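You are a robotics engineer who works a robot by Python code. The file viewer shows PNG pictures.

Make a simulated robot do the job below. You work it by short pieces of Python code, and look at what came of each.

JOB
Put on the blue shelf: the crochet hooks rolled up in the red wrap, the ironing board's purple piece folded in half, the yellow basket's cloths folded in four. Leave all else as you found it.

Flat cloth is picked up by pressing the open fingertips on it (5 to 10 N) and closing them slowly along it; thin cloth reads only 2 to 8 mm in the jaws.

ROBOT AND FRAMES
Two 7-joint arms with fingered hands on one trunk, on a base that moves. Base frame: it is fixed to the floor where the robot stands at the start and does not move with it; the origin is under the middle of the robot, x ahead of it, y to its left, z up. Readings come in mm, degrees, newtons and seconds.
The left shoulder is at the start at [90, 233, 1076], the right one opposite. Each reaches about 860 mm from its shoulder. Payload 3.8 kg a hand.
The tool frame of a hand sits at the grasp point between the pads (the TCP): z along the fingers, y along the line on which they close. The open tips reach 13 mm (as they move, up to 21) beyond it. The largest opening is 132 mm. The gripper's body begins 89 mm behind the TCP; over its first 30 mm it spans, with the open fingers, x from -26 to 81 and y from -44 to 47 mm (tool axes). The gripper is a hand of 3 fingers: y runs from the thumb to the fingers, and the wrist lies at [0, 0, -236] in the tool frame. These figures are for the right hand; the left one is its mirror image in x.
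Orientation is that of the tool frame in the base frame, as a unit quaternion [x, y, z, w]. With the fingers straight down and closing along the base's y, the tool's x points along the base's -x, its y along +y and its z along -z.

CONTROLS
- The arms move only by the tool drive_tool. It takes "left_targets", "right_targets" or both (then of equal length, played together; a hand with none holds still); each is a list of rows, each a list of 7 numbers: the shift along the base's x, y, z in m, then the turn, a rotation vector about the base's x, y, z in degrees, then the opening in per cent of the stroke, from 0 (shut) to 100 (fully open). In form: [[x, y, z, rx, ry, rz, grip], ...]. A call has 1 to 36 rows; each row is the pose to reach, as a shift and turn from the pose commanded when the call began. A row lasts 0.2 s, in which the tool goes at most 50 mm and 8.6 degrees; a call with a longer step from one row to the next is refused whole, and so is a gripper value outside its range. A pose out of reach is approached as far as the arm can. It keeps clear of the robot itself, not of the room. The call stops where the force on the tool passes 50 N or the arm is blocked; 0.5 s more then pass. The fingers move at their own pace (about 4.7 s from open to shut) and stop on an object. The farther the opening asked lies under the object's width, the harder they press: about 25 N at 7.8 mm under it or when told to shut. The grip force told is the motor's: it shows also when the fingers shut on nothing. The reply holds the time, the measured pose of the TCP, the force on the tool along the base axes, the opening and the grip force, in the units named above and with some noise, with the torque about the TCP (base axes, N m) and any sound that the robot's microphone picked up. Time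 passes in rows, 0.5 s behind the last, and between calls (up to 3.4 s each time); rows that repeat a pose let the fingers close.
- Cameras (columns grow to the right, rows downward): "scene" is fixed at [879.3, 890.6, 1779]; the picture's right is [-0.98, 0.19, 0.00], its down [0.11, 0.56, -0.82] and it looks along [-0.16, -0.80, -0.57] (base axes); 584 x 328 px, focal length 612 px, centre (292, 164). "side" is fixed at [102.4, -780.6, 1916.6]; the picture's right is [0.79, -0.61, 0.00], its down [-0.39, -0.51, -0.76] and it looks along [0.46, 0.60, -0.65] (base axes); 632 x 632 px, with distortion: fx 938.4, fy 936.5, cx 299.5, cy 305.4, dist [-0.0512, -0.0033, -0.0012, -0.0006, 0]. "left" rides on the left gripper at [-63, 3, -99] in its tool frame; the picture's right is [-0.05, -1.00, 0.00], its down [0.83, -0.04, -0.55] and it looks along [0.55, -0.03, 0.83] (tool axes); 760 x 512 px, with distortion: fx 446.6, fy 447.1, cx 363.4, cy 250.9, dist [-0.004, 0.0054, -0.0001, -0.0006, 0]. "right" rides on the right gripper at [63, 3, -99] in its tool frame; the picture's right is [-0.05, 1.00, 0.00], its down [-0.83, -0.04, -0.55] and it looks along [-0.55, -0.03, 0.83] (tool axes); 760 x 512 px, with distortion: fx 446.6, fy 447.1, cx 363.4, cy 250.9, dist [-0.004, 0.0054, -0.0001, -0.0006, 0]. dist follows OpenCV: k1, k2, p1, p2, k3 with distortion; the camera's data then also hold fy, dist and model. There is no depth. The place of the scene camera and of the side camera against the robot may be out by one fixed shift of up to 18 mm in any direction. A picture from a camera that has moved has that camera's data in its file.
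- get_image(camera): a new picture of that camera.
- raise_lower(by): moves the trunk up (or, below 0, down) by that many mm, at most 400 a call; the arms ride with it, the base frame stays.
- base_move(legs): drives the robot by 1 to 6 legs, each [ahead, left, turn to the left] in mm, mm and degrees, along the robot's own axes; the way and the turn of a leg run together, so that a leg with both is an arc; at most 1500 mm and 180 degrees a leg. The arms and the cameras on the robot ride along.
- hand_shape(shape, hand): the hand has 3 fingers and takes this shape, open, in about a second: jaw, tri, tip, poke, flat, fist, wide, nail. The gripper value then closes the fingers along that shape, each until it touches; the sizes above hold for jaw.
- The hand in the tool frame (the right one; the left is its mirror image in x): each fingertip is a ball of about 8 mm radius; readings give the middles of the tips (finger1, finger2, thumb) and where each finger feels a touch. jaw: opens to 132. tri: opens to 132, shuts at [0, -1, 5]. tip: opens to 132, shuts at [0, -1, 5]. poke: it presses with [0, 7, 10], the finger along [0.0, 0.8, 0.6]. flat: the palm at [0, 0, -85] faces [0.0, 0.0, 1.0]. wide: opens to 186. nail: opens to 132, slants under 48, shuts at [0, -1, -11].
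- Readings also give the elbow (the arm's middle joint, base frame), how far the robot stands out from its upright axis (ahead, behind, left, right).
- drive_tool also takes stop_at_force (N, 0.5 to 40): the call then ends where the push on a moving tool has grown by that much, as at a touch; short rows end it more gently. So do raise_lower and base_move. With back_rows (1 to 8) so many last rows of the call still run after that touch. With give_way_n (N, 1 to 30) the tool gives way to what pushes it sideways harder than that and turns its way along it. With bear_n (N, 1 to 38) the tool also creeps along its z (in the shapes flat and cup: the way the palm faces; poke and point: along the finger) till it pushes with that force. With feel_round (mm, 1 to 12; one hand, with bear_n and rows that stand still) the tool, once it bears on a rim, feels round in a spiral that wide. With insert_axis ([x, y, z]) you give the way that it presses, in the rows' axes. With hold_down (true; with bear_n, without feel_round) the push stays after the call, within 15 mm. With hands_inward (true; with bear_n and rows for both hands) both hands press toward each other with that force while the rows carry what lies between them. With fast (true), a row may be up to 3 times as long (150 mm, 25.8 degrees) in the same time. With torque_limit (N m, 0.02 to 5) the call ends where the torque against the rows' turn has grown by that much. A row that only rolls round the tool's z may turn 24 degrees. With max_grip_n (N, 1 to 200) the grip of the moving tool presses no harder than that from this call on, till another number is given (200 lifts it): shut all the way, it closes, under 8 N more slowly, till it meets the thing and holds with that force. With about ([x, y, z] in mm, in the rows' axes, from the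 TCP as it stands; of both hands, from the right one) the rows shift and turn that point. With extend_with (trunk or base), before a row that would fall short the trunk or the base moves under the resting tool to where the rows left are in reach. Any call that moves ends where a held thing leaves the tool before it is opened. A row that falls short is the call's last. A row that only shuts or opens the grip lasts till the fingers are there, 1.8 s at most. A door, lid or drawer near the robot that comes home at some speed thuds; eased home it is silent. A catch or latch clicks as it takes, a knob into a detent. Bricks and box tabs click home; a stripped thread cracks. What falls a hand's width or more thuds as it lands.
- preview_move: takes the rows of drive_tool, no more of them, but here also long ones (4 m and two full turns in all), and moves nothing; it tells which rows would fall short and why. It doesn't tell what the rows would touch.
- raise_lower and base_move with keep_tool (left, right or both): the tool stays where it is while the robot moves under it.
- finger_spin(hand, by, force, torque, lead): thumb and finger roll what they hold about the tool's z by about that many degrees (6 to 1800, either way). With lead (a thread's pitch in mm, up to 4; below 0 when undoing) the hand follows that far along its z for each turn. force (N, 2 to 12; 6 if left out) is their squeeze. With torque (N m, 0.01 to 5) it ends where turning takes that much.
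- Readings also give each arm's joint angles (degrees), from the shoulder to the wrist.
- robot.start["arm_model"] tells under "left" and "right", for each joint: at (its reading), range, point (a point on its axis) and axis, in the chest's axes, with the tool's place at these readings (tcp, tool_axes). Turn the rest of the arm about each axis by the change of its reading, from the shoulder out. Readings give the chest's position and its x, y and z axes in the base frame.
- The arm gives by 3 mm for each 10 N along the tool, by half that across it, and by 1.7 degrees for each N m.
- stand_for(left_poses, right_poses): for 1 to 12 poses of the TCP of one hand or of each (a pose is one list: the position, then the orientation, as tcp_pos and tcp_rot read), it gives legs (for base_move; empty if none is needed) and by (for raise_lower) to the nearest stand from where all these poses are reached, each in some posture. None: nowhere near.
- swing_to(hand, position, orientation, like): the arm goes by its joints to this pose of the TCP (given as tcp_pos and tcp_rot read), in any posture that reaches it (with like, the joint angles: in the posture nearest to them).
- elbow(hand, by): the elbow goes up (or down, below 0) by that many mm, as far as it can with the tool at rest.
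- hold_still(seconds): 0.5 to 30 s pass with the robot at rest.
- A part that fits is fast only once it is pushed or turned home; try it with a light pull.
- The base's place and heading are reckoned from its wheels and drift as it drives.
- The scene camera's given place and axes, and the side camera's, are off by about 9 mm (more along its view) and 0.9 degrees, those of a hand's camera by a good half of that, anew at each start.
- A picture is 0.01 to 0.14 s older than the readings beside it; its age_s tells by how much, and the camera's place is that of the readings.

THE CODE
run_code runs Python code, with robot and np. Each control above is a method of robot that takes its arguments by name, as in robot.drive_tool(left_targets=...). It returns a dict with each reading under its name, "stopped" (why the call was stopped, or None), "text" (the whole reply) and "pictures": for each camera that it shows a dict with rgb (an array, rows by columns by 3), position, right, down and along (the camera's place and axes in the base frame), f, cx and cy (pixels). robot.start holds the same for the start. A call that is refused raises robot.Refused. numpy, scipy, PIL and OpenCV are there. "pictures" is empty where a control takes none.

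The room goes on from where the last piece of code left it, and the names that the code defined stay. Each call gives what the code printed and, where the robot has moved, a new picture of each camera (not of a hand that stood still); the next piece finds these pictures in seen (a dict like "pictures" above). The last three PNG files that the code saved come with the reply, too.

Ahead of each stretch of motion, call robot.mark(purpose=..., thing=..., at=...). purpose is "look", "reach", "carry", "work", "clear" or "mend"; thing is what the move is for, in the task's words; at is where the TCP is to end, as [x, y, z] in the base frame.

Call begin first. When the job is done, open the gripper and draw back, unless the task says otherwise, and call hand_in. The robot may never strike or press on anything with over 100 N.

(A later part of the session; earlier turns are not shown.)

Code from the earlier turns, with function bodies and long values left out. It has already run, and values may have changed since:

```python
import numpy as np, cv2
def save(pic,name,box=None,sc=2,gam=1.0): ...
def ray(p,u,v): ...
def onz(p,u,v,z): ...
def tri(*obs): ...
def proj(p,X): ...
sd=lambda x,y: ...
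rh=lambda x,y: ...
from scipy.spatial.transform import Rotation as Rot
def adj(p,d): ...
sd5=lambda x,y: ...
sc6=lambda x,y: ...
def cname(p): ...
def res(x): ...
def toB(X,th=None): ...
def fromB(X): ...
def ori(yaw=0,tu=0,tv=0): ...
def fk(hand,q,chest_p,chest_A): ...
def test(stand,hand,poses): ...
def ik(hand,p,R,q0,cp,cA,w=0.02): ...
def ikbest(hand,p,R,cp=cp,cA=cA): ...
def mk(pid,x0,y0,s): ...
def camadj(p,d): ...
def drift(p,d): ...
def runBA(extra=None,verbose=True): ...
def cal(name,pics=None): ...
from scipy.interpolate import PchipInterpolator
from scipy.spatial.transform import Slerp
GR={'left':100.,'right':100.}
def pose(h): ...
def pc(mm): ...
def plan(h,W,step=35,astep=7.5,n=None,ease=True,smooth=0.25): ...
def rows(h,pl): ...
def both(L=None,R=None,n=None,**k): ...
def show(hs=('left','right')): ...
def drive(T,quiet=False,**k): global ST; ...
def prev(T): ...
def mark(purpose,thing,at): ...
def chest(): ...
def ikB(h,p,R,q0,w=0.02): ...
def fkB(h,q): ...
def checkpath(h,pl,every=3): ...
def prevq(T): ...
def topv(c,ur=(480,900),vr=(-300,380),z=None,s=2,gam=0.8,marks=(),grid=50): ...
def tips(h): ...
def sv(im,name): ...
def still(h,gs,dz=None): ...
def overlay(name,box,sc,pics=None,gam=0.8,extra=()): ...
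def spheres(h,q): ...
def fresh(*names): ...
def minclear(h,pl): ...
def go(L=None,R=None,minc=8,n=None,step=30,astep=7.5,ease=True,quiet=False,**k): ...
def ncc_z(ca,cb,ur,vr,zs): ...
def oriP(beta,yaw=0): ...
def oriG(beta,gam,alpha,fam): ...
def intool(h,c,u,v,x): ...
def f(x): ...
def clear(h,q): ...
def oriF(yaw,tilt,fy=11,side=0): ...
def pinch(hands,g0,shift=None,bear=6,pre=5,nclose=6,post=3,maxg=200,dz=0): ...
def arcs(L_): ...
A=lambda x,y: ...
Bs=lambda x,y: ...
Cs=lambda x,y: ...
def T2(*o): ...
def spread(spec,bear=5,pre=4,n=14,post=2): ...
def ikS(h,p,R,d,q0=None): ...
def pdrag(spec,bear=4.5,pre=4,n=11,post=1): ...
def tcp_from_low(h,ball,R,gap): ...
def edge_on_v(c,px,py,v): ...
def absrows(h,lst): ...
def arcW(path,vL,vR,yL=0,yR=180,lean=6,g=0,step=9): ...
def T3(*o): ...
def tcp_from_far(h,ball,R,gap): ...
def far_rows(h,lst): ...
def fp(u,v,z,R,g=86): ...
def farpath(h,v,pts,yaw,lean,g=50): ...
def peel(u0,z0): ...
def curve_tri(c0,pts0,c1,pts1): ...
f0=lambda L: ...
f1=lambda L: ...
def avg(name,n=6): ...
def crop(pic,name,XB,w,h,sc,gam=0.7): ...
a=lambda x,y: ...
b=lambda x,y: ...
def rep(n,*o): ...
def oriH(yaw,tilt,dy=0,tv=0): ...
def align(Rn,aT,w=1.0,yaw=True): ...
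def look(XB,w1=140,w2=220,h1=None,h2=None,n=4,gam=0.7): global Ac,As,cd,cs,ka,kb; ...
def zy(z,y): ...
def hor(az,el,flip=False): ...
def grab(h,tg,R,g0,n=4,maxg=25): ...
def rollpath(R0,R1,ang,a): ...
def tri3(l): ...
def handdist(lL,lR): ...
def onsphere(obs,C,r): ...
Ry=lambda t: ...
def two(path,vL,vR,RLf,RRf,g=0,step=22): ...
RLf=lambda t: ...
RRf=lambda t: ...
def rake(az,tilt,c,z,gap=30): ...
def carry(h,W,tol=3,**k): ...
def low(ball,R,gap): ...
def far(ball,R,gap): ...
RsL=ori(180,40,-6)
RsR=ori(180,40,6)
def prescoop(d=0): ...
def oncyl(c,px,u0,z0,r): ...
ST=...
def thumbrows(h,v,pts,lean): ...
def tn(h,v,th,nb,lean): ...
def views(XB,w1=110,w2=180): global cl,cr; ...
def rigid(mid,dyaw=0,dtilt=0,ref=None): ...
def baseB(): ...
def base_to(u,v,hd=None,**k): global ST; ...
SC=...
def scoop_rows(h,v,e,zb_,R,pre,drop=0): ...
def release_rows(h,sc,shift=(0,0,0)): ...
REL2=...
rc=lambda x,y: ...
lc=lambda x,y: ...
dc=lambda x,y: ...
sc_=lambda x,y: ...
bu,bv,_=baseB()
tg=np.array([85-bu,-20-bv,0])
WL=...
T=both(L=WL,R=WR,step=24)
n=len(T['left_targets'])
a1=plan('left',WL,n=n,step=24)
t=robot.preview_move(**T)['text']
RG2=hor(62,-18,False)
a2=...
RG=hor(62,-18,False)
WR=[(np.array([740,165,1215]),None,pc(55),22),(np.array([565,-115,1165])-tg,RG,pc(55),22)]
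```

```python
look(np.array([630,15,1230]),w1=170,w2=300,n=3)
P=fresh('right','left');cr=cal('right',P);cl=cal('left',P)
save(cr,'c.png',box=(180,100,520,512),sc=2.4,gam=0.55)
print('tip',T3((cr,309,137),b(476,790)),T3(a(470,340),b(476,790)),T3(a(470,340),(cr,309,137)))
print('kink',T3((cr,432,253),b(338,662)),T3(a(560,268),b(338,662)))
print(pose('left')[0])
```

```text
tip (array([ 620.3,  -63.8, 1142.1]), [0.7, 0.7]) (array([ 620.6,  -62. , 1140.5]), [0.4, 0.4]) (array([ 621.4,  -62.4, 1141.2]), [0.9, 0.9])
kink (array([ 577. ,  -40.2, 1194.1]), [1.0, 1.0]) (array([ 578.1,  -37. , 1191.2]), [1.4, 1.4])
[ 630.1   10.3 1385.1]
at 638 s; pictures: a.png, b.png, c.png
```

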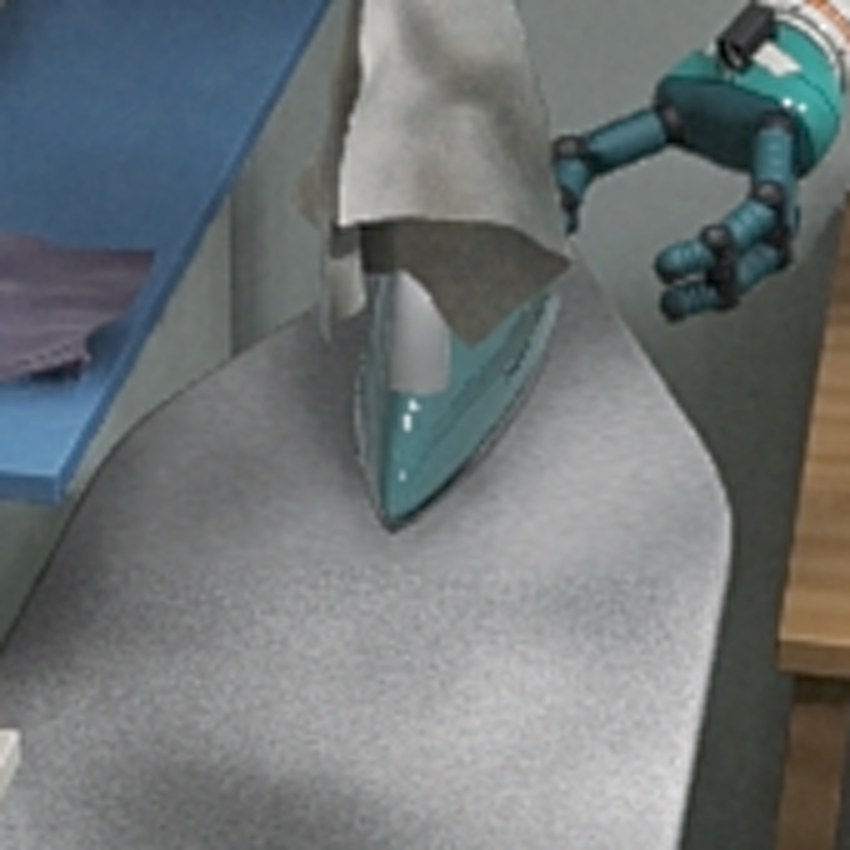

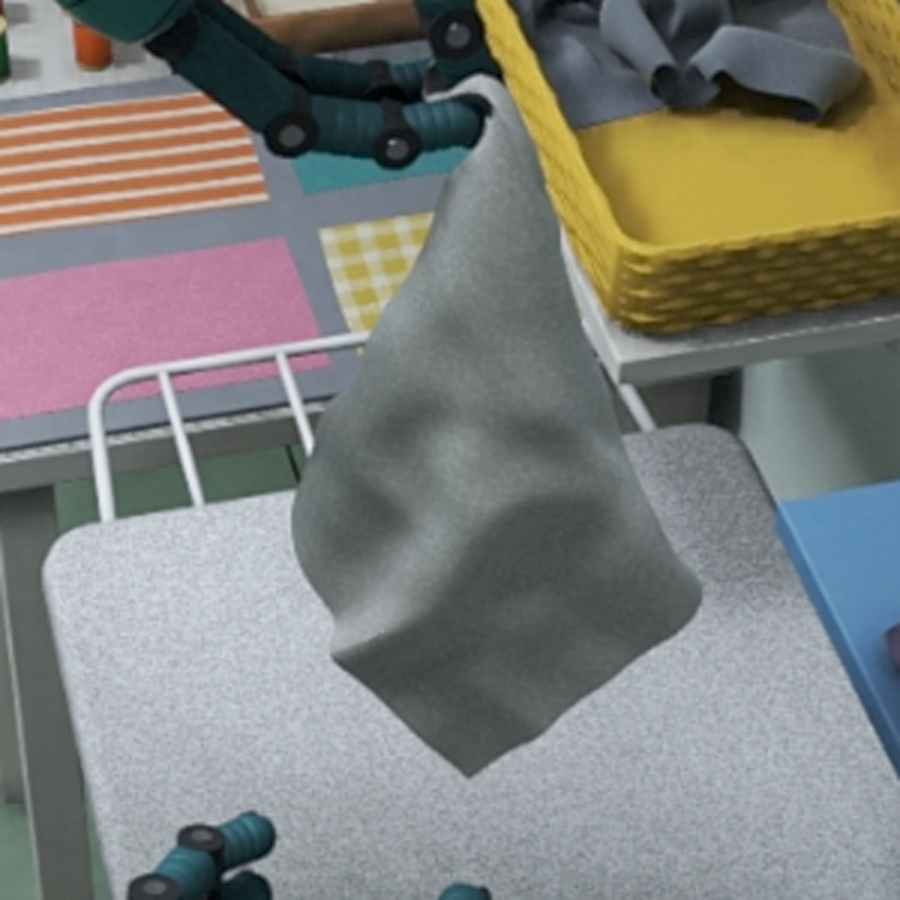

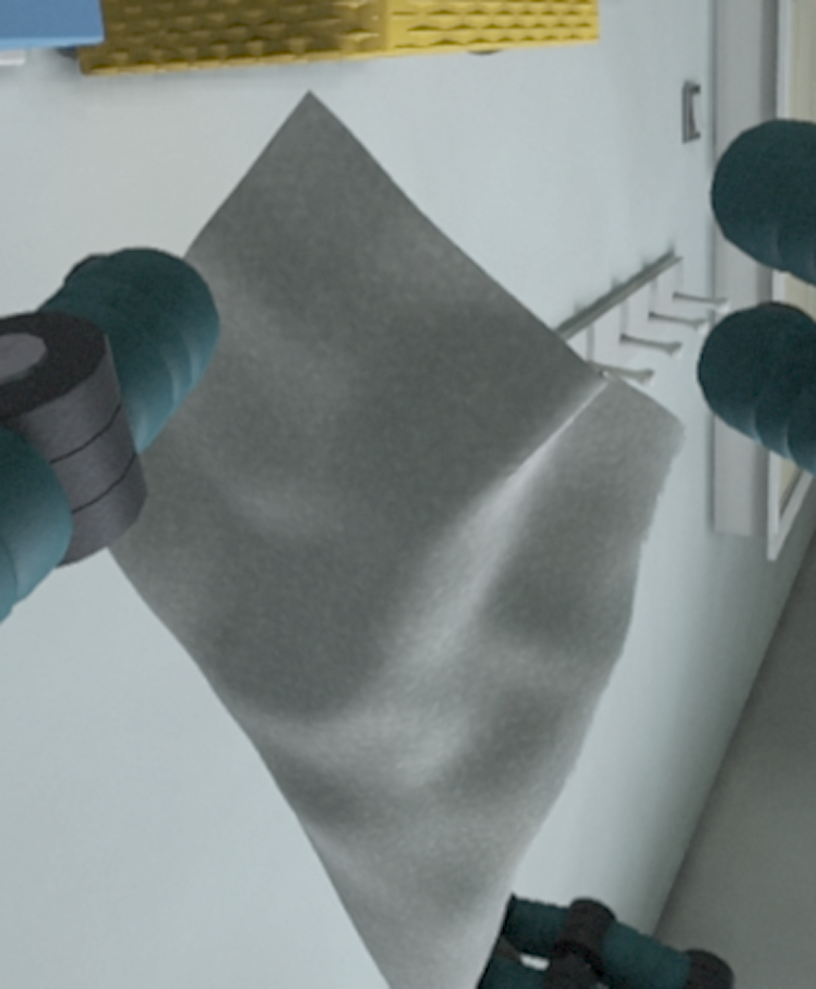

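```python
print('far edge pt',T3(b(700,592),a(300,205)))
tip=np.array([620.5,-63,1141.])
def trackq(h,W,**k):
    a2=plan(h,W,**k);q=np.array(ST[h+'_joint angles']);Q=[];em=0
    for p_,R_ in zip(a2[0],a2[1]): q,e=ikB(h,p_,R_,q);Q.append(q);em=max(em,e)
    return np.round(Q),round(em,1)
for az,el in((15,20),(25,20),(35,20),(45,22),(25,5)):
    R=hor(az,el,False);z_=R.apply([0,0,1])
    W=[(tip+[0,0,20]-z_*55,R,pc(45))]
    Q,e=trackq('right',W,step=14,astep=6)
    t=robot.preview_move(**both(R=W,step=14,astep=6))['text']
    print(az,el,Q[len(Q)//2],Q[-1],e,t.split('\n')[0][:200])
```

```text
far edge pt (array([ 698.9,  -48.6, 1205.9]), [2.3, 2.3])
15 20 [  34.   32.  -16.  139. -162.   50.  113.] [  12.  -21.  -12.  131. -162.   28.   54.] 13.2 right hand would fall short: row 10, 11, 12 (row 10: the arm would meet the robot's body; short by 5.0 mm and 7.0 degrees; another posture of the arm reaches the last pose; with extend_with the robot 
25 20 [  38.   51.  -20.  136. -154.   37.  125.] [  18.   -5.  -11.  133. -162.   32.   74.] 0.0 every row is in reach
35 20 [  36.   51.  -19.  133. -146.   28.  118.] [  24.   21.  -15.  130. -162.   23.  101.] 0.0 every row is in reach
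45 22 [  39.   60.  -22.  127. -125.   17.  106.] [  28.   36.  -19.  124. -143.    8.   98.] 0.0 every row is in reach
25 5 [  48.   60.  -25.  138. -148.   44.  135.] [  28.  -21.    2.  140. -162.   67.   63.] 12.4 right hand would fall short: row 9 (row 9: joint 5 at its end (1 is at the shoulder); short by 3.0 mm and 4.0 degrees; another posture of the arm reaches the last pose; with extend_with the robot look
at 638 s; pictures: scene, side
```

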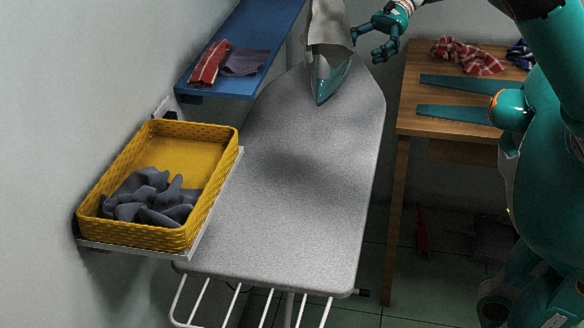

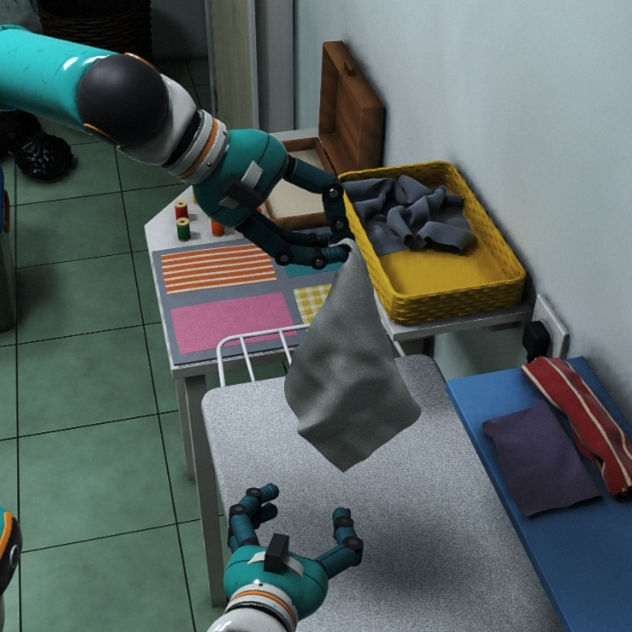

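```python
pL,RL=pose('left');Qz=Rot.from_rotvec([0,0,np.radians(35)])
pL2=np.array([635,25,1375.]);tip2=pL2+Qz.apply(tip-pL);print(tip2)
nrm=Qz.apply([0.11,0.93,-0.34]);az,el=38,20
z_=hor(az,el).apply([0,0,1]);y_=nrm-z_*(nrm@z_);RG=zy(z_,y_/np.linalg.norm(y_));print(RG.as_matrix().round(2))
up=Qz.apply([0.05,0.33,0.94])
WL=[(pL2,Qz*RL,0)];WR=[(tip2+up*22-z_*55,RG,pc(46))]
T=both(L=WL,R=WR,step=14,astep=5);n=len(T['left_targets']);a1=plan('left',WL,n=n,step=14);a2=plan('right',WR,n=n,step=14)
print(n,handdist(list(zip(a1[0],a1[1])),list(zip(a2[0],a2[1]))))
t=robot.preview_move(**T)['text'];print(t[:200]);assert 'short' not in t
mark('reach','corner of the light grey cloth',WR[-1][0])
drive(T)
```

```text
[ 669.2  -40.6 1130.9]
[[ 0.5 -0.5  0.7]
 [-0.1  0.8  0.6]
 [-0.9 -0.3  0.3]]
12 ([212, 210, 209, 208, 207, 206, 206, 206, 207, 207, 208, 208], array([ 156.,   32., -108.,   64.,  102.,  -91.,  -93.]), array([  32.,   23.,  -19.,  118., -162.,   16.,   83.]))
every row is in reach
left fingertips at the last pose, as now bent (base frame): [[593.0, -219.0, 1368.0], [595.0, -243.0, 1369.0], [600.0, -230.0, 1376.0]]
right fingertips at the last pose, as now 
t 641.5 stopped: None
left B [ 635.1   26.7 1374.3] z [0.66, 0.35, -0.67] y [-0.53, -0.41, -0.74] F [-3.5  1.4  0.5] gap 0.0 grip 25.3 
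   q [155.6, 32.6, -107.3, 64.1, 100.8, -91.8, -93.2] elbow [ 308.2  178.8 1461.9] tips [[-11.6, 3.2, 6.5], [12.2, 5.5, 5.7], [0.7, -6.0, 5.0]]
right B [ 624.9  -64.8 1133.8] z [0.74, 0.58, 0.34] y [-0.47, 0.81, -0.36] F [-0.3  1.3 -0.4] gap 46.6 grip 0.1 
   q [32.4, 23.5, -19.3, 118.7, -163.2, 16.4, 84.2] elbow [ 253.5 -366.1  899.2] tips [[11.8, 31.2, 4.8], [-12.0, 31.4, 5.6], [-0.6, -32.7, 4.3]]
  > left joints allow a turn about the tool's z of: [80.0, -270.0]
  > right joints allow a turn about the tool's z of: [130.0, -250.0]
at 642 s; pictures: scene, right, left, side
```

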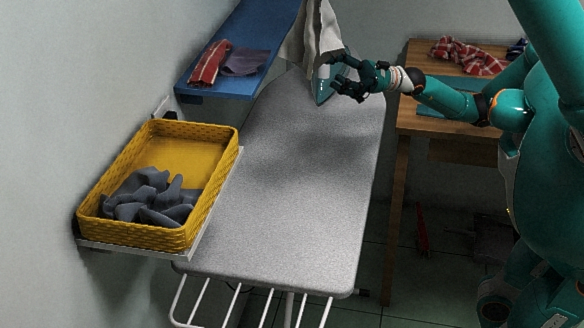

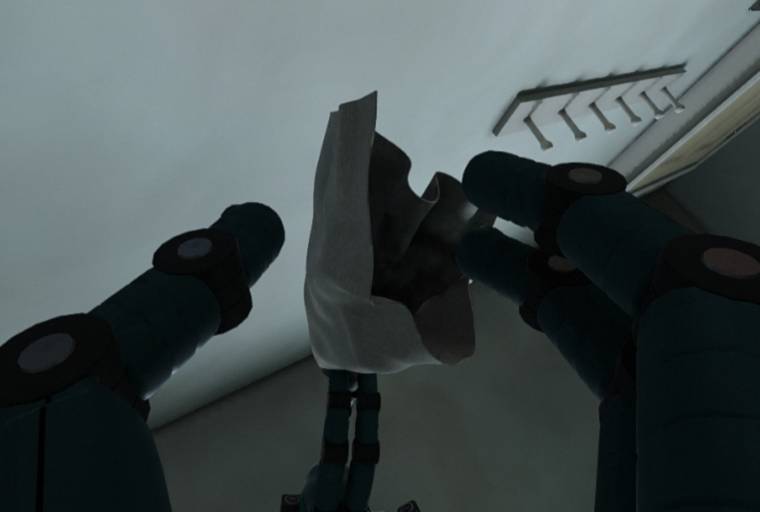

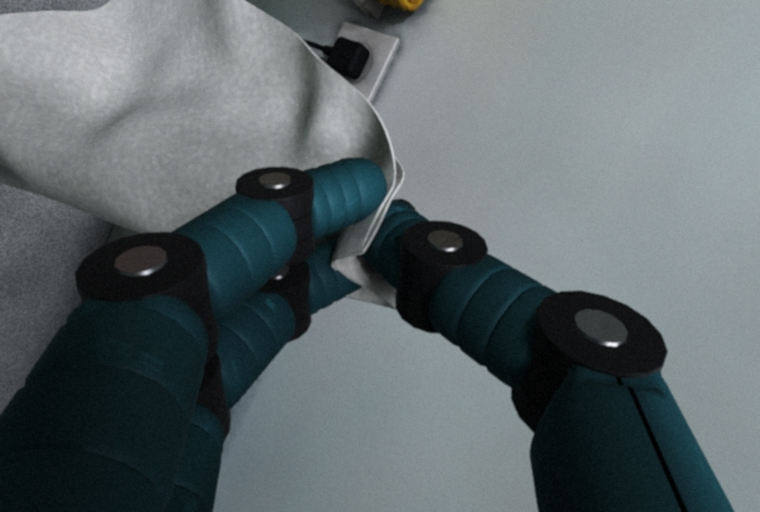

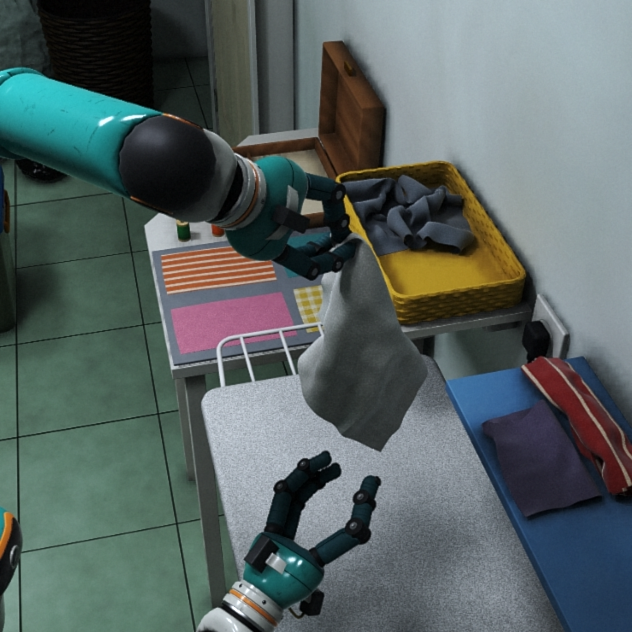

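```python
look(tip2+[0,0,30],w1=110,w2=200,n=2)
P=fresh('right');cr=cal('right',P)
save(cr,'c.png',sc=1.5,gam=0.6)
```

```text
at 642 s; pictures: a.png, b.png, c.png
```

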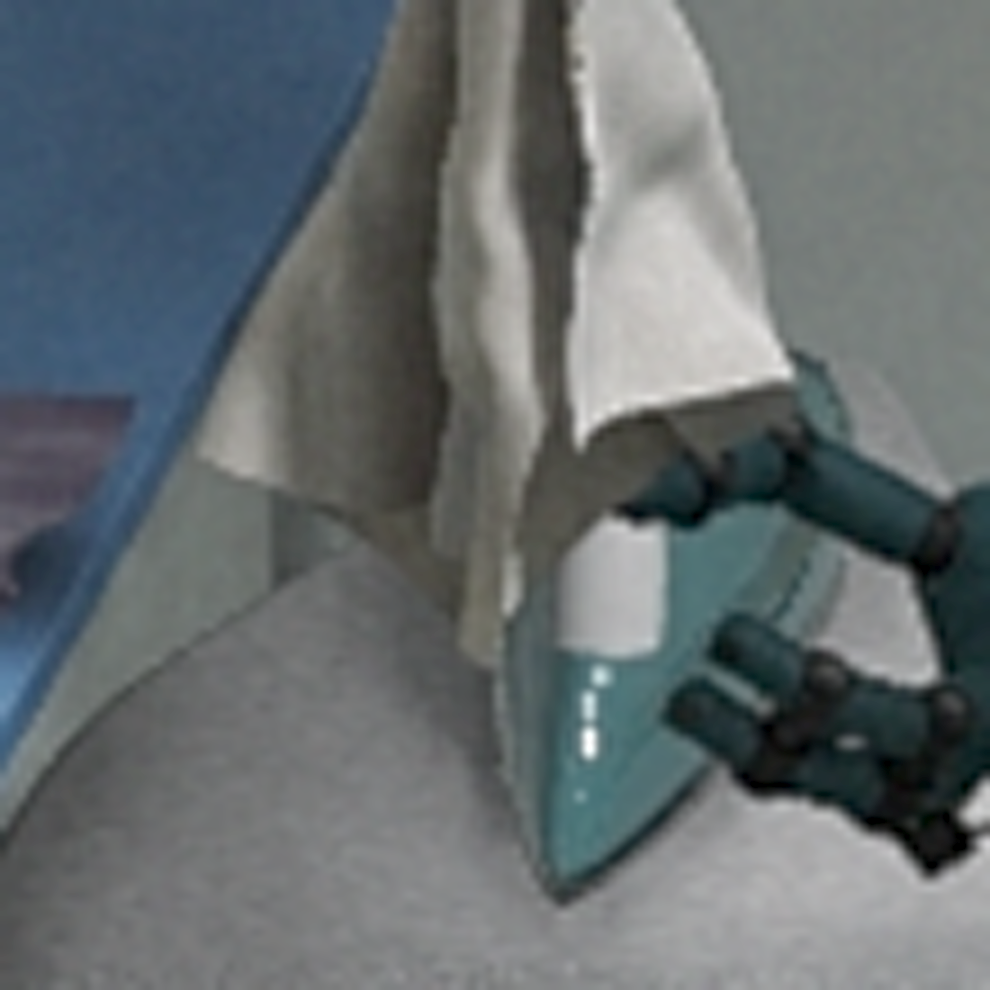

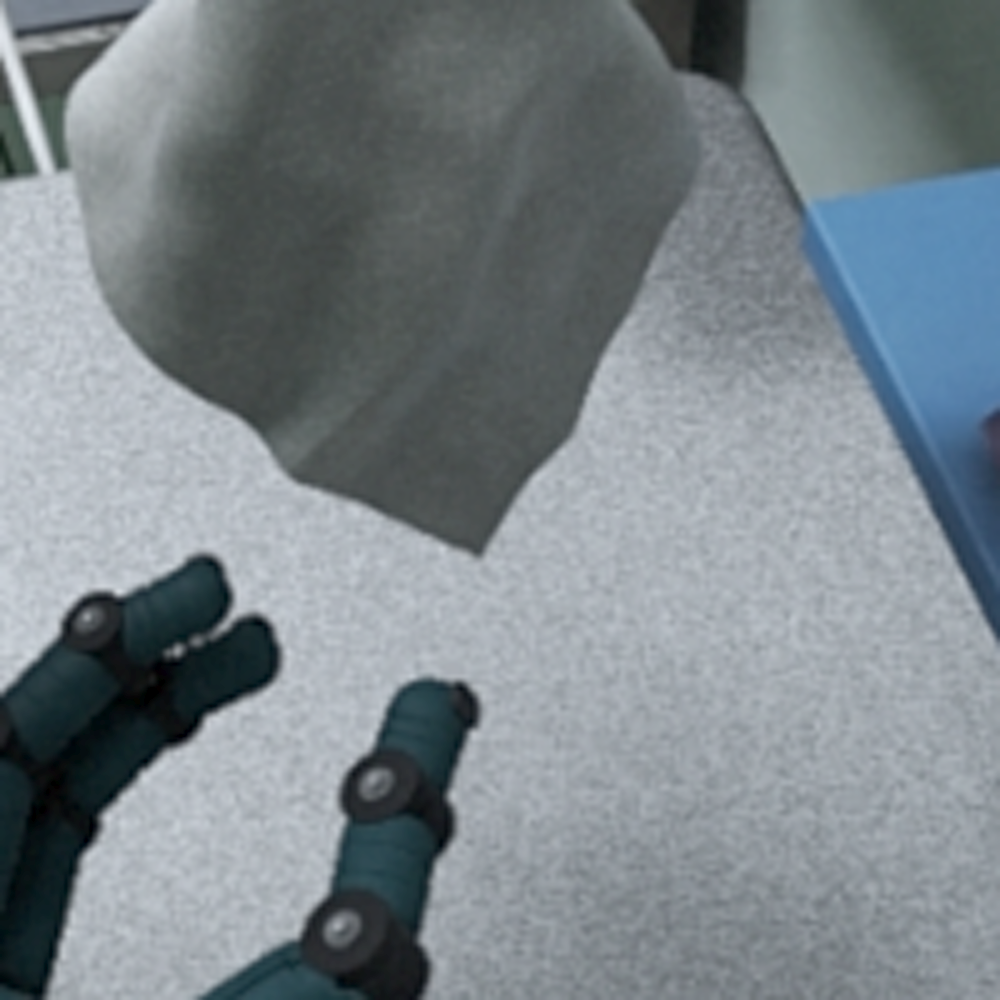

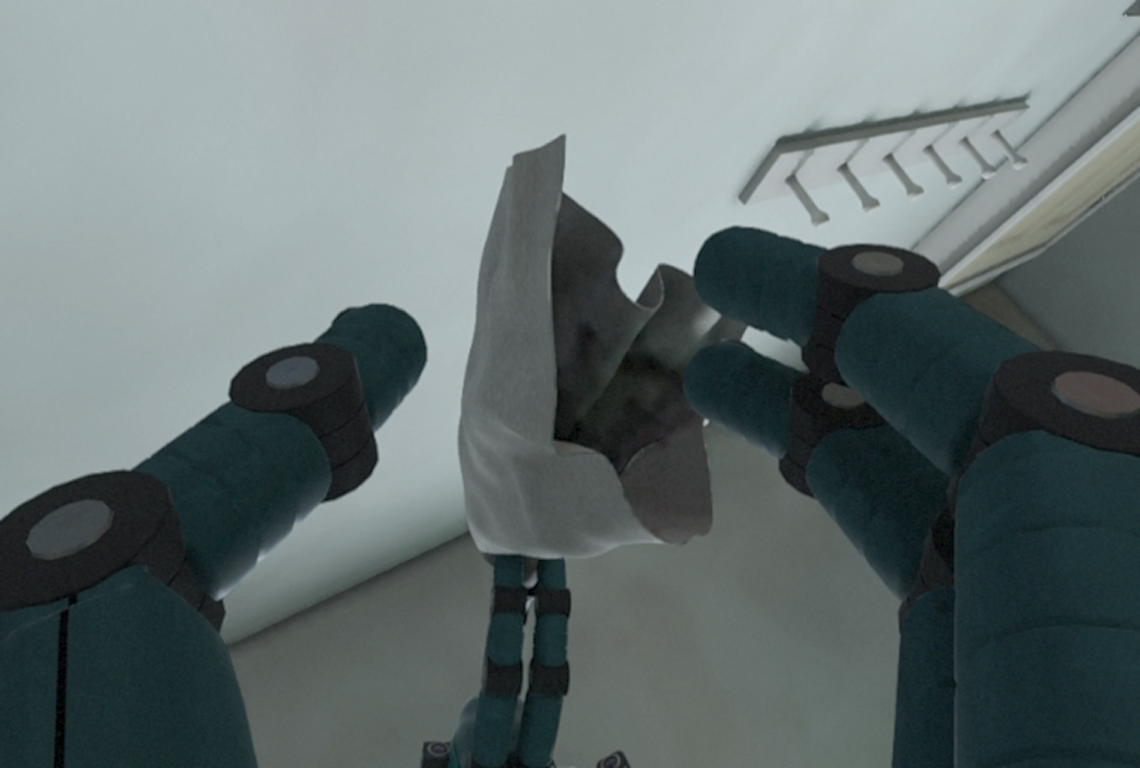

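```python
rc=lambda x,y:(cr,x/1.5,y/1.5)
tp,e0=T3(rc(565,134),b(481,555));eA,e1=T3(rc(555,440),b(295,478));eB,e2=T3(rc(514,154),b(572,435))
pR,RR=pose('right')
print(tp,e0,eA,e1,eB,e2)
for X in(tp,eA,eB): print('tool',RR.inv().apply(X-pR).round(1))
dA=(eA-tp)/np.linalg.norm(eA-tp);dB_=(eB-tp)/np.linalg.norm(eB-tp)
print('A',RR.inv().apply(dA).round(2),'B',RR.inv().apply(dB_).round(2),np.degrees(np.arccos(dA@dB_)))
G=tp+18*dA+19*dB_;tgp=G-RR.apply([0,0,4]);print(tgp,RR.inv().apply(tgp-pR).round(1))
```

```text
[ 671.4  -30.7 1130.3] [2.3, 2.3] [ 624.1  -43.  1181.8] [1.8, 1.8] [ 692.9  -23.2 1155. ] [2.5, 2.5]
tool [21.9  7.1 52.9]
tool [-44.4   0.8  28.4]
tool [10.1 -5.7 81.6]
A [-0.9 -0.1 -0.3] B [-0.3 -0.4  0.8] 86.0850225165622
[ 668.6  -31.9 1156. ] [-1.6 -1.7 58.9]
at 642 s; pictures: none, as the robot has not moved
```

```python
mark('reach','corner of the light grey cloth',tgp)
grab('right',tgp,RR,22,n=6)
views(tgp+[0,0,30],110,200)
```

```text
t 645.4 stopped: None
right B [ 668.2  -31.6 1156. ] z [0.74, 0.58, 0.34] y [-0.47, 0.81, -0.36] F [-0.5  1.3 -0.6] gap 0.0 grip 24.8 
   q [40.3, 15.5, -17.1, 109.5, -155.1, 18.8, 71.9] elbow [ 292.1 -315.2  908.9] tips [[11.7, 2.4, 5.0], [-12.5, 5.2, 6.8], [0.5, -3.1, 4.2]]
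  > left_mean force: [-2.39, 2.96, 0.53]
  > right_mean force: [0.07, 1.4, -0.49]
  > right joints allow a turn about the tool's z of: [100.0, -250.0]
at 646 s; pictures: scene, right, side, a.png, b.png, c.png
```

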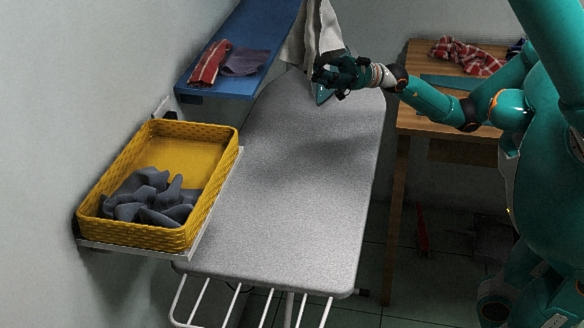

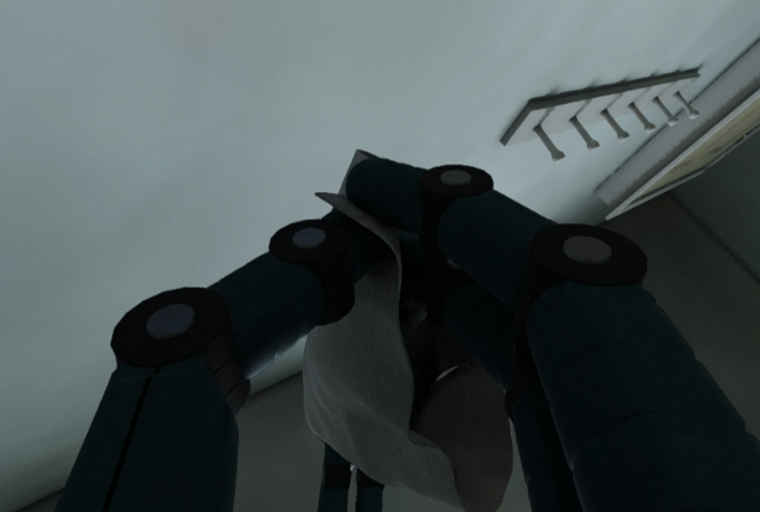

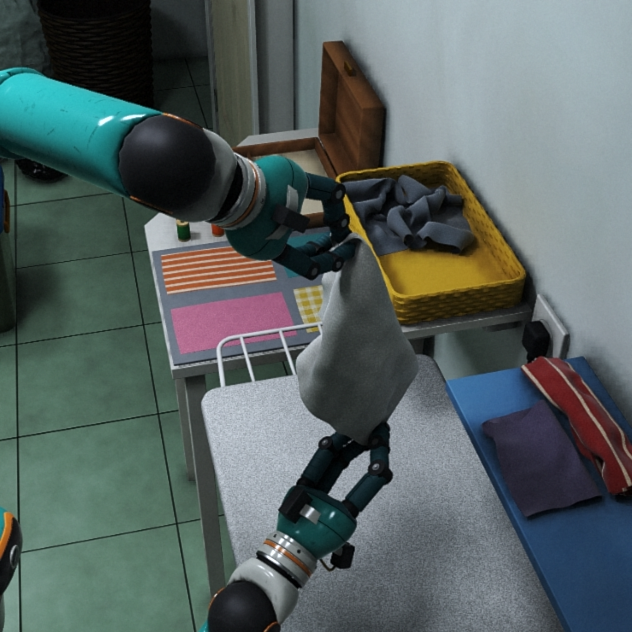

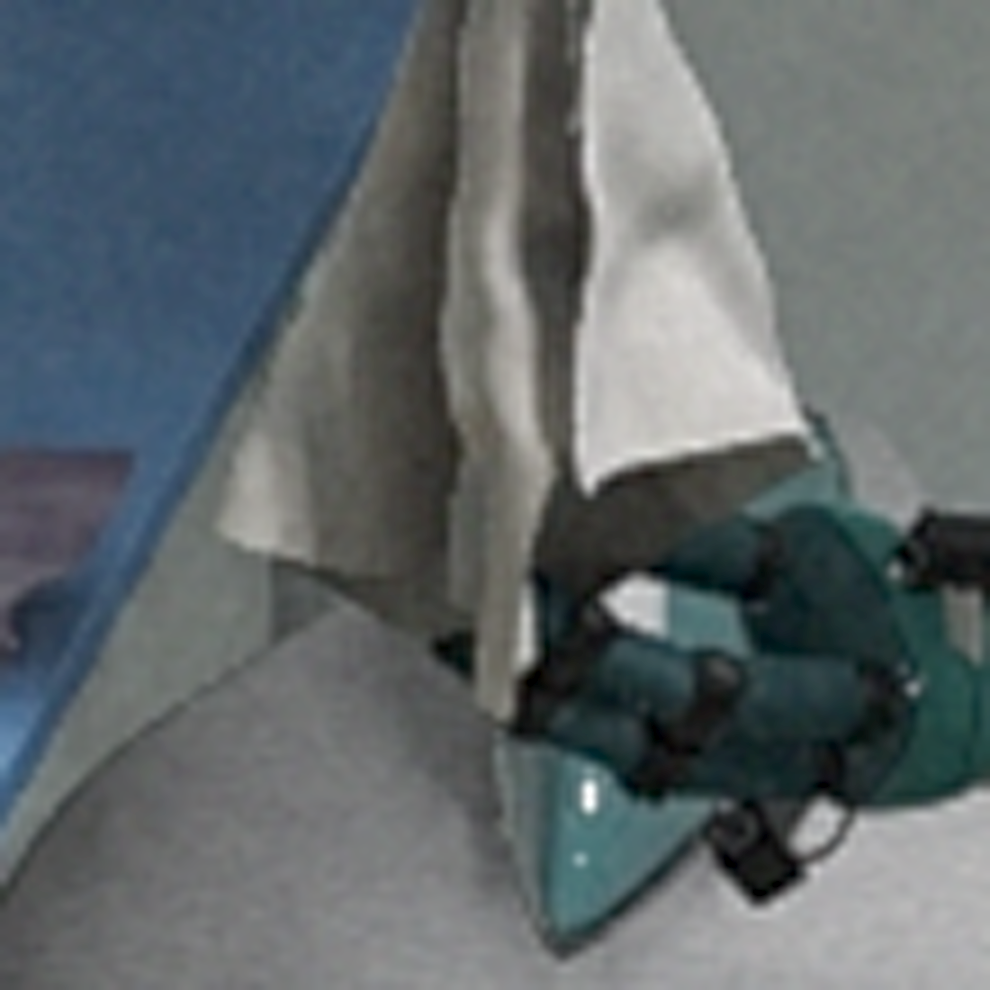

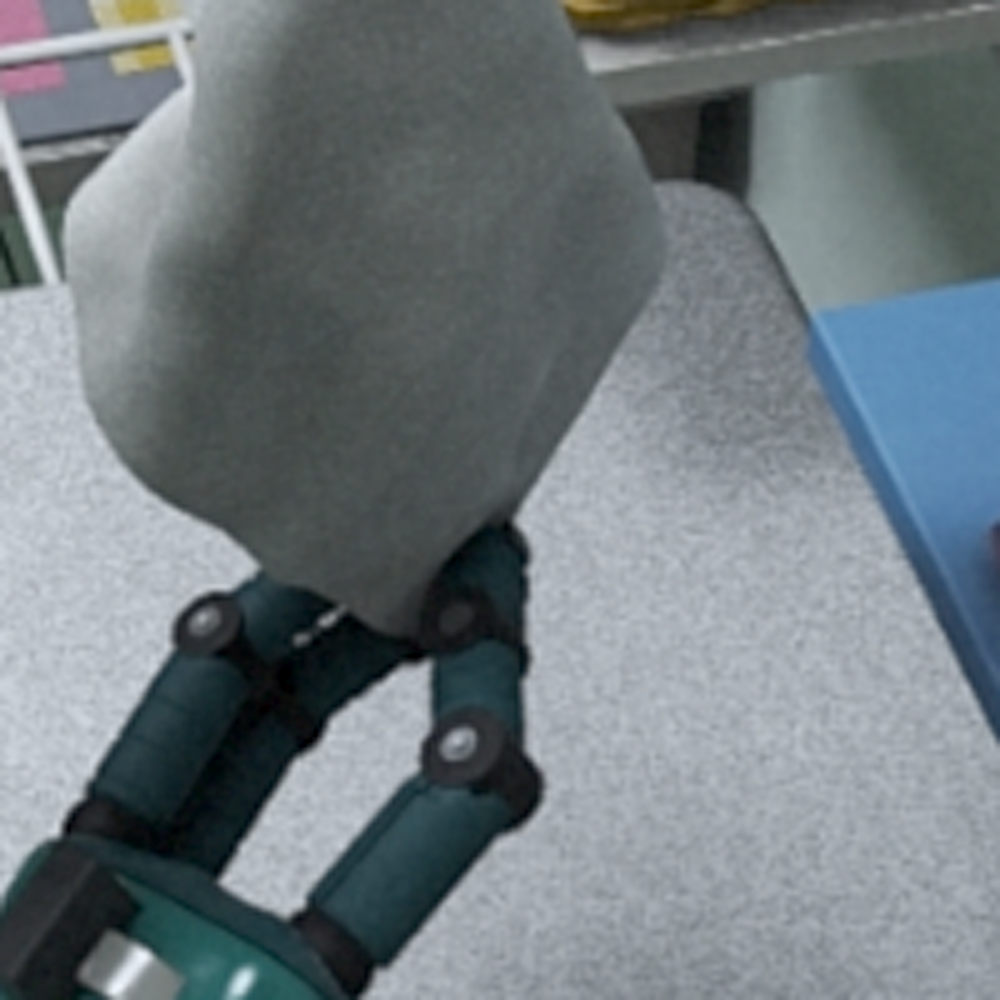

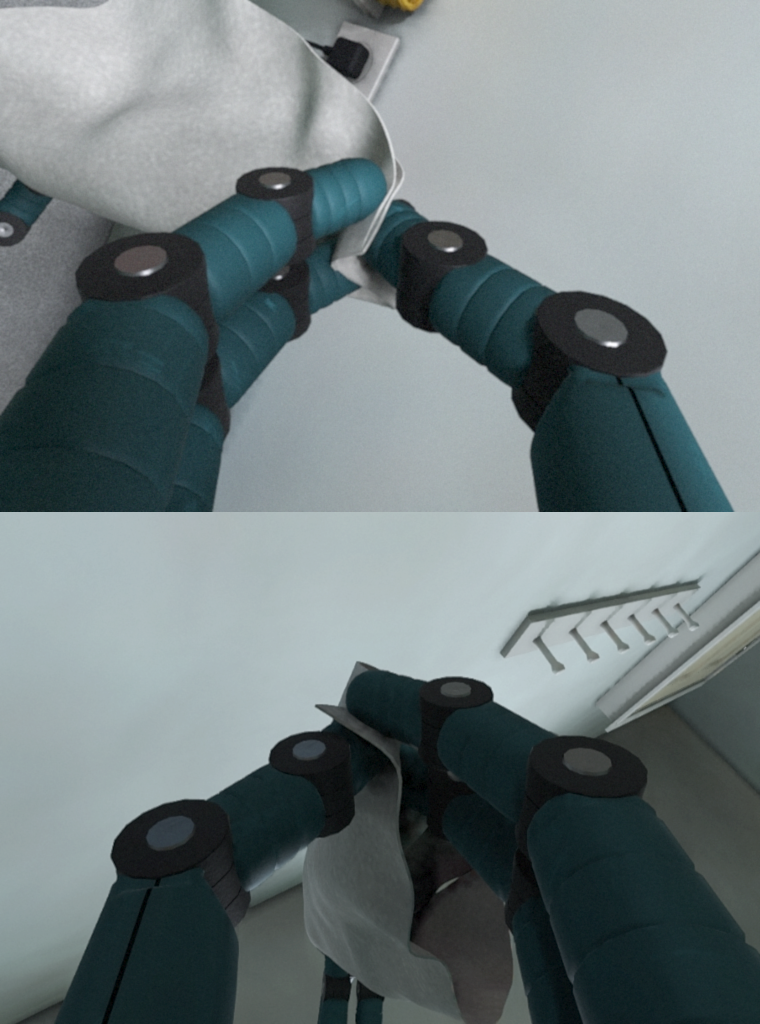

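```python
def cat(h,*segs):
    """segs: lists of (pos,R,grip%) absolute samples"""
    return absrows(h,[x for s in segs for x in s])
def seg(p0,R0,g0,W,n,ease=(True,True)):
    """n samples from (p0,R0,g0) through waypoints W=[(p,R,g)], evenly in a blend of way and turn"""
    P=[np.array(p0,float)];Rs=[R0];G=[g0];Tt=[0]
    for p,R,g in W:
        p=P[-1] if p is None else np.array(p,float);R=Rs[-1] if R is None else R;g=G[-1] if g is None else g
        Tt.append(Tt[-1]+max(np.linalg.norm(p-P[-1])/25,np.degrees((R*Rs[-1].inv()).magnitude())/6.5,0.05));P.append(p);Rs.append(R);G.append(g)
    Tt=np.array(Tt);P=np.array(P);vv=np.ones(n)
    if n>=4:
        if ease[0]: vv[0]=.45;vv[1]=.85
        if ease[1]: vv[-1]=.45;vv[-2]=.85
    t=np.clip(np.cumsum(vv)/vv.sum()*Tt[-1],0,Tt[-1])
    lin=np.stack([np.interp(t,Tt,P[:,i]) for i in range(3)],1)
    pp=lin if len(P)<3 else 0.4*lin+0.6*PchipInterpolator(Tt,P)(t)
    rr=Slerp(Tt,Rot.concatenate(Rs))(t);gg=np.interp(t,Tt,G)
    return [(pp[i],rr[i],gg[i]) for i in range(n)]
def check(lL,lR):
    T={}
    if lL: T['left_targets']=absrows('left',lL)
    if lR: T['right_targets']=absrows('right',lR)
    for h,l in(('left',lL),('right',lR)):
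        if l:
            pl=(np.array([x[0] for x in l]),Rot.concatenate([x[1] for x in l]),None)
            st=max(np.linalg.norm(np.diff(np.vstack([pose(h)[0],pl[0]]),axis=0),axis=1));Rs=[pose(h)[1]]+[x[1] for x in l]
            an=max(np.degrees((Rs[i+1]*Rs[i].inv()).magnitude()) for i in range(len(l)))
            print(h,len(l),'step',round(st),'turn',round(an,1),'clear',minclear(h,pl))
    if lL and lR:
        hd=handdist(lL,lR);print('hands',min(hd[0]),hd[1],hd[2])
    t=robot.preview_move(**T)['text'];print(t.split('\n')[0][:400])
    return T,'short' not in t
pL,RL=pose('left');pR,RR=pose('right')
RH=ori(180,45,-12);pH=np.array([630,-55,1335.])
sR=seg(pR,RR,0,[((660,-75,1215),Slerp([0,1],Rot.concatenate([RR,RH]))(0.5),0),(pH,RH,0)],17)
RL1=ori(180,48,-10);pL1=np.array([632,120,1315.])
sL=seg(pL,RL,0,[((634,85,1350),ori(190,48,-8),0),(pL1,RL1,0)],15)
RLr=hor(-55,-20,True);pLr=np.array([545,135,1150.])
sL+=[(pL1,RL1,pc(30))]*2+[(pL1+[-2,1,1],RL1,pc(30)),(pL1+[-8,5,4],RL1,pc(35))]
sL+=seg(sL[-1][0],RL1,pc(35),[((585,150,1300),None,pc(55)),(pLr,RLr,pc(55))],14)
sR+=[sR[-1]]*(len(sL)-len(sR))
print([round(float(np.linalg.norm(x[0]-y[0]))) for x,y in zip(sL[:18],sR[:18])])
T,ok=check(sL,sR)
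```

```text
[227, 225, 222, 219, 216, 213, 210, 207, 203, 196, 190, 185, 183, 182, 181, 178, 176, 177]
left 33 step 23 turn 6.5 clear ((187, 'fing', 'basket', 32), 0.0)
right 33 step 18 turn 6.5 clear ((103, 'fing', 'blue', 0), 0.0)
hands 93 [ 112.  103. -100.  131.  145.  -11. -134.] [ 125.   33.  -55.   78. -118.  113.   59.]
every row is in reach
at 646 s; pictures: scene, side
```

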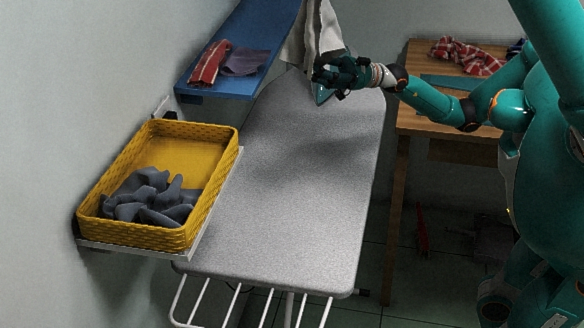

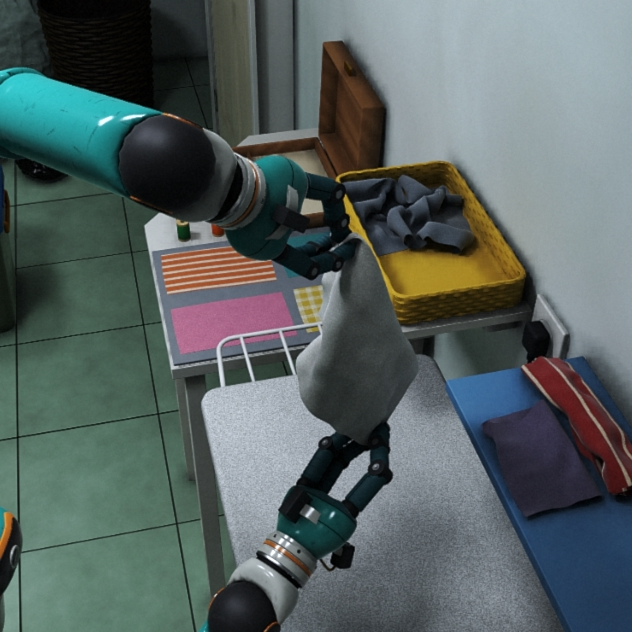

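```python
print('SC',SC);print('REL2',REL2);print('GR',GR)
print(RsL.as_matrix().round(2),RsR.as_matrix().round(2))
print(np.round(T['left_targets'],3)[[0,5,10,15,20,25,32]]);print(np.round(T['right_targets'],3)[[0,5,10,15,20,25,32]])
show()
views([650,0,1250],200,220)
```

```text
SC [(480, 843, 81), (491, 842, 79), (499, 844, 76), (501.5, 853, 70.5), (501.5, 863, 65), (501, 873, 59.5), (499.5, 881, 54), (498, 886, 48.5), (498, 887, 43), (500, 887.5, 37.5), (503, 888, 32), (505, 888.5, 26.5), (505.5, 889, 21), (505.5, 889, 15.5), (505.5, 889, 10), (505.5, 889, 4.5), (505.5, 889, 0), (505.5, 889, 0)]
REL2 [(0, 1, 0, 0), (0, 2, 2, 26), (-1, 2.5, 7, 26), (-2, 3, 12.5, 26), (-3, 5, 18, 30), (-6, 9, 23.5, 35), (-11, 15, 29, 40), (-17, 23, 34, 45), (-24, 32, 40, 50), (-33, 41, 45, 50), (-44, 49, 50, 50), (-54, 54, 50, 50)]
GR {'left': 0.0, 'right': 0.0}
[[-0.  -0.8  0.6]
 [-1.  -0.  -0.1]
 [ 0.1 -0.6 -0.8]] [[ 0.  -0.8  0.6]
 [-1.   0.   0.1]
 [-0.1 -0.6 -0.8]]
[[  0.    0.   -0.   -0.4   0.1  -1.4   0. ]
 [  0.    0.   -0.   -5.3   1.1 -15.9   0. ]
 [  0.    0.1  -0.   -8.4   1.6 -30.1   0. ]
 [  0.    0.1  -0.1  -4.    0.2 -36.2  22.7]
 [  0.    0.1  -0.1  -4.    0.2 -36.2  36.3]
 [ -0.    0.1  -0.1 -29.5  11.8 -34.1  41.7]
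 [ -0.    0.1  -0.2 -66.9  28.9 -28.4  41.7]]
[[ -0.   -0.    0.   -2.1   2.   -0.6   0. ]
 [ -0.   -0.    0.  -24.4  23.3  -7.4   0. ]
 [ -0.   -0.    0.1 -47.5  45.3 -14.3   0. ]
 [ -0.   -0.    0.2 -69.8  66.6 -21.    0. ]
 [ -0.   -0.    0.2 -71.9  68.6 -21.7   0. ]
 [ -0.   -0.    0.2 -71.9  68.6 -21.7   0. ]
 [ -0.   -0.    0.2 -71.9  68.6 -21.7   0. ]]
t 645.4 stopped: None
left B [ 635.    26.6 1374.7] z [0.66, 0.35, -0.67] y [-0.53, -0.41, -0.74] F [-3.3  1.8  0.5] gap 0.0 grip 24.8 
   q [155.6, 32.6, -107.3, 64.0, 100.8, -91.8, -93.2] elbow [ 307.2  178.5 1463. ] tips [[-11.6, 3.2, 6.5], [12.2, 5.5, 5.7], [0.7, -6.0, 5.0]]
right B [ 668.2  -31.6 1156. ] z [0.74, 0.58, 0.34] y [-0.47, 0.81, -0.36] F [-0.5  1.3 -0.6] gap 0.0 grip 24.8 
   q [40.3, 15.5, -17.1, 109.5, -155.1, 18.8, 71.9] elbow [ 292.1 -315.2  908.9] tips [[11.7, 2.4, 5.0], [-12.5, 5.2, 6.8], [0.5, -3.1, 4.2]]
  > left_mean force: [-2.39, 2.96, 0.53]
  > right_mean force: [0.07, 1.4, -0.49]
  > right joints allow a turn about the tool's z of: [100.0, -250.0]
at 646 s; pictures: a.png, b.png, c.png
```

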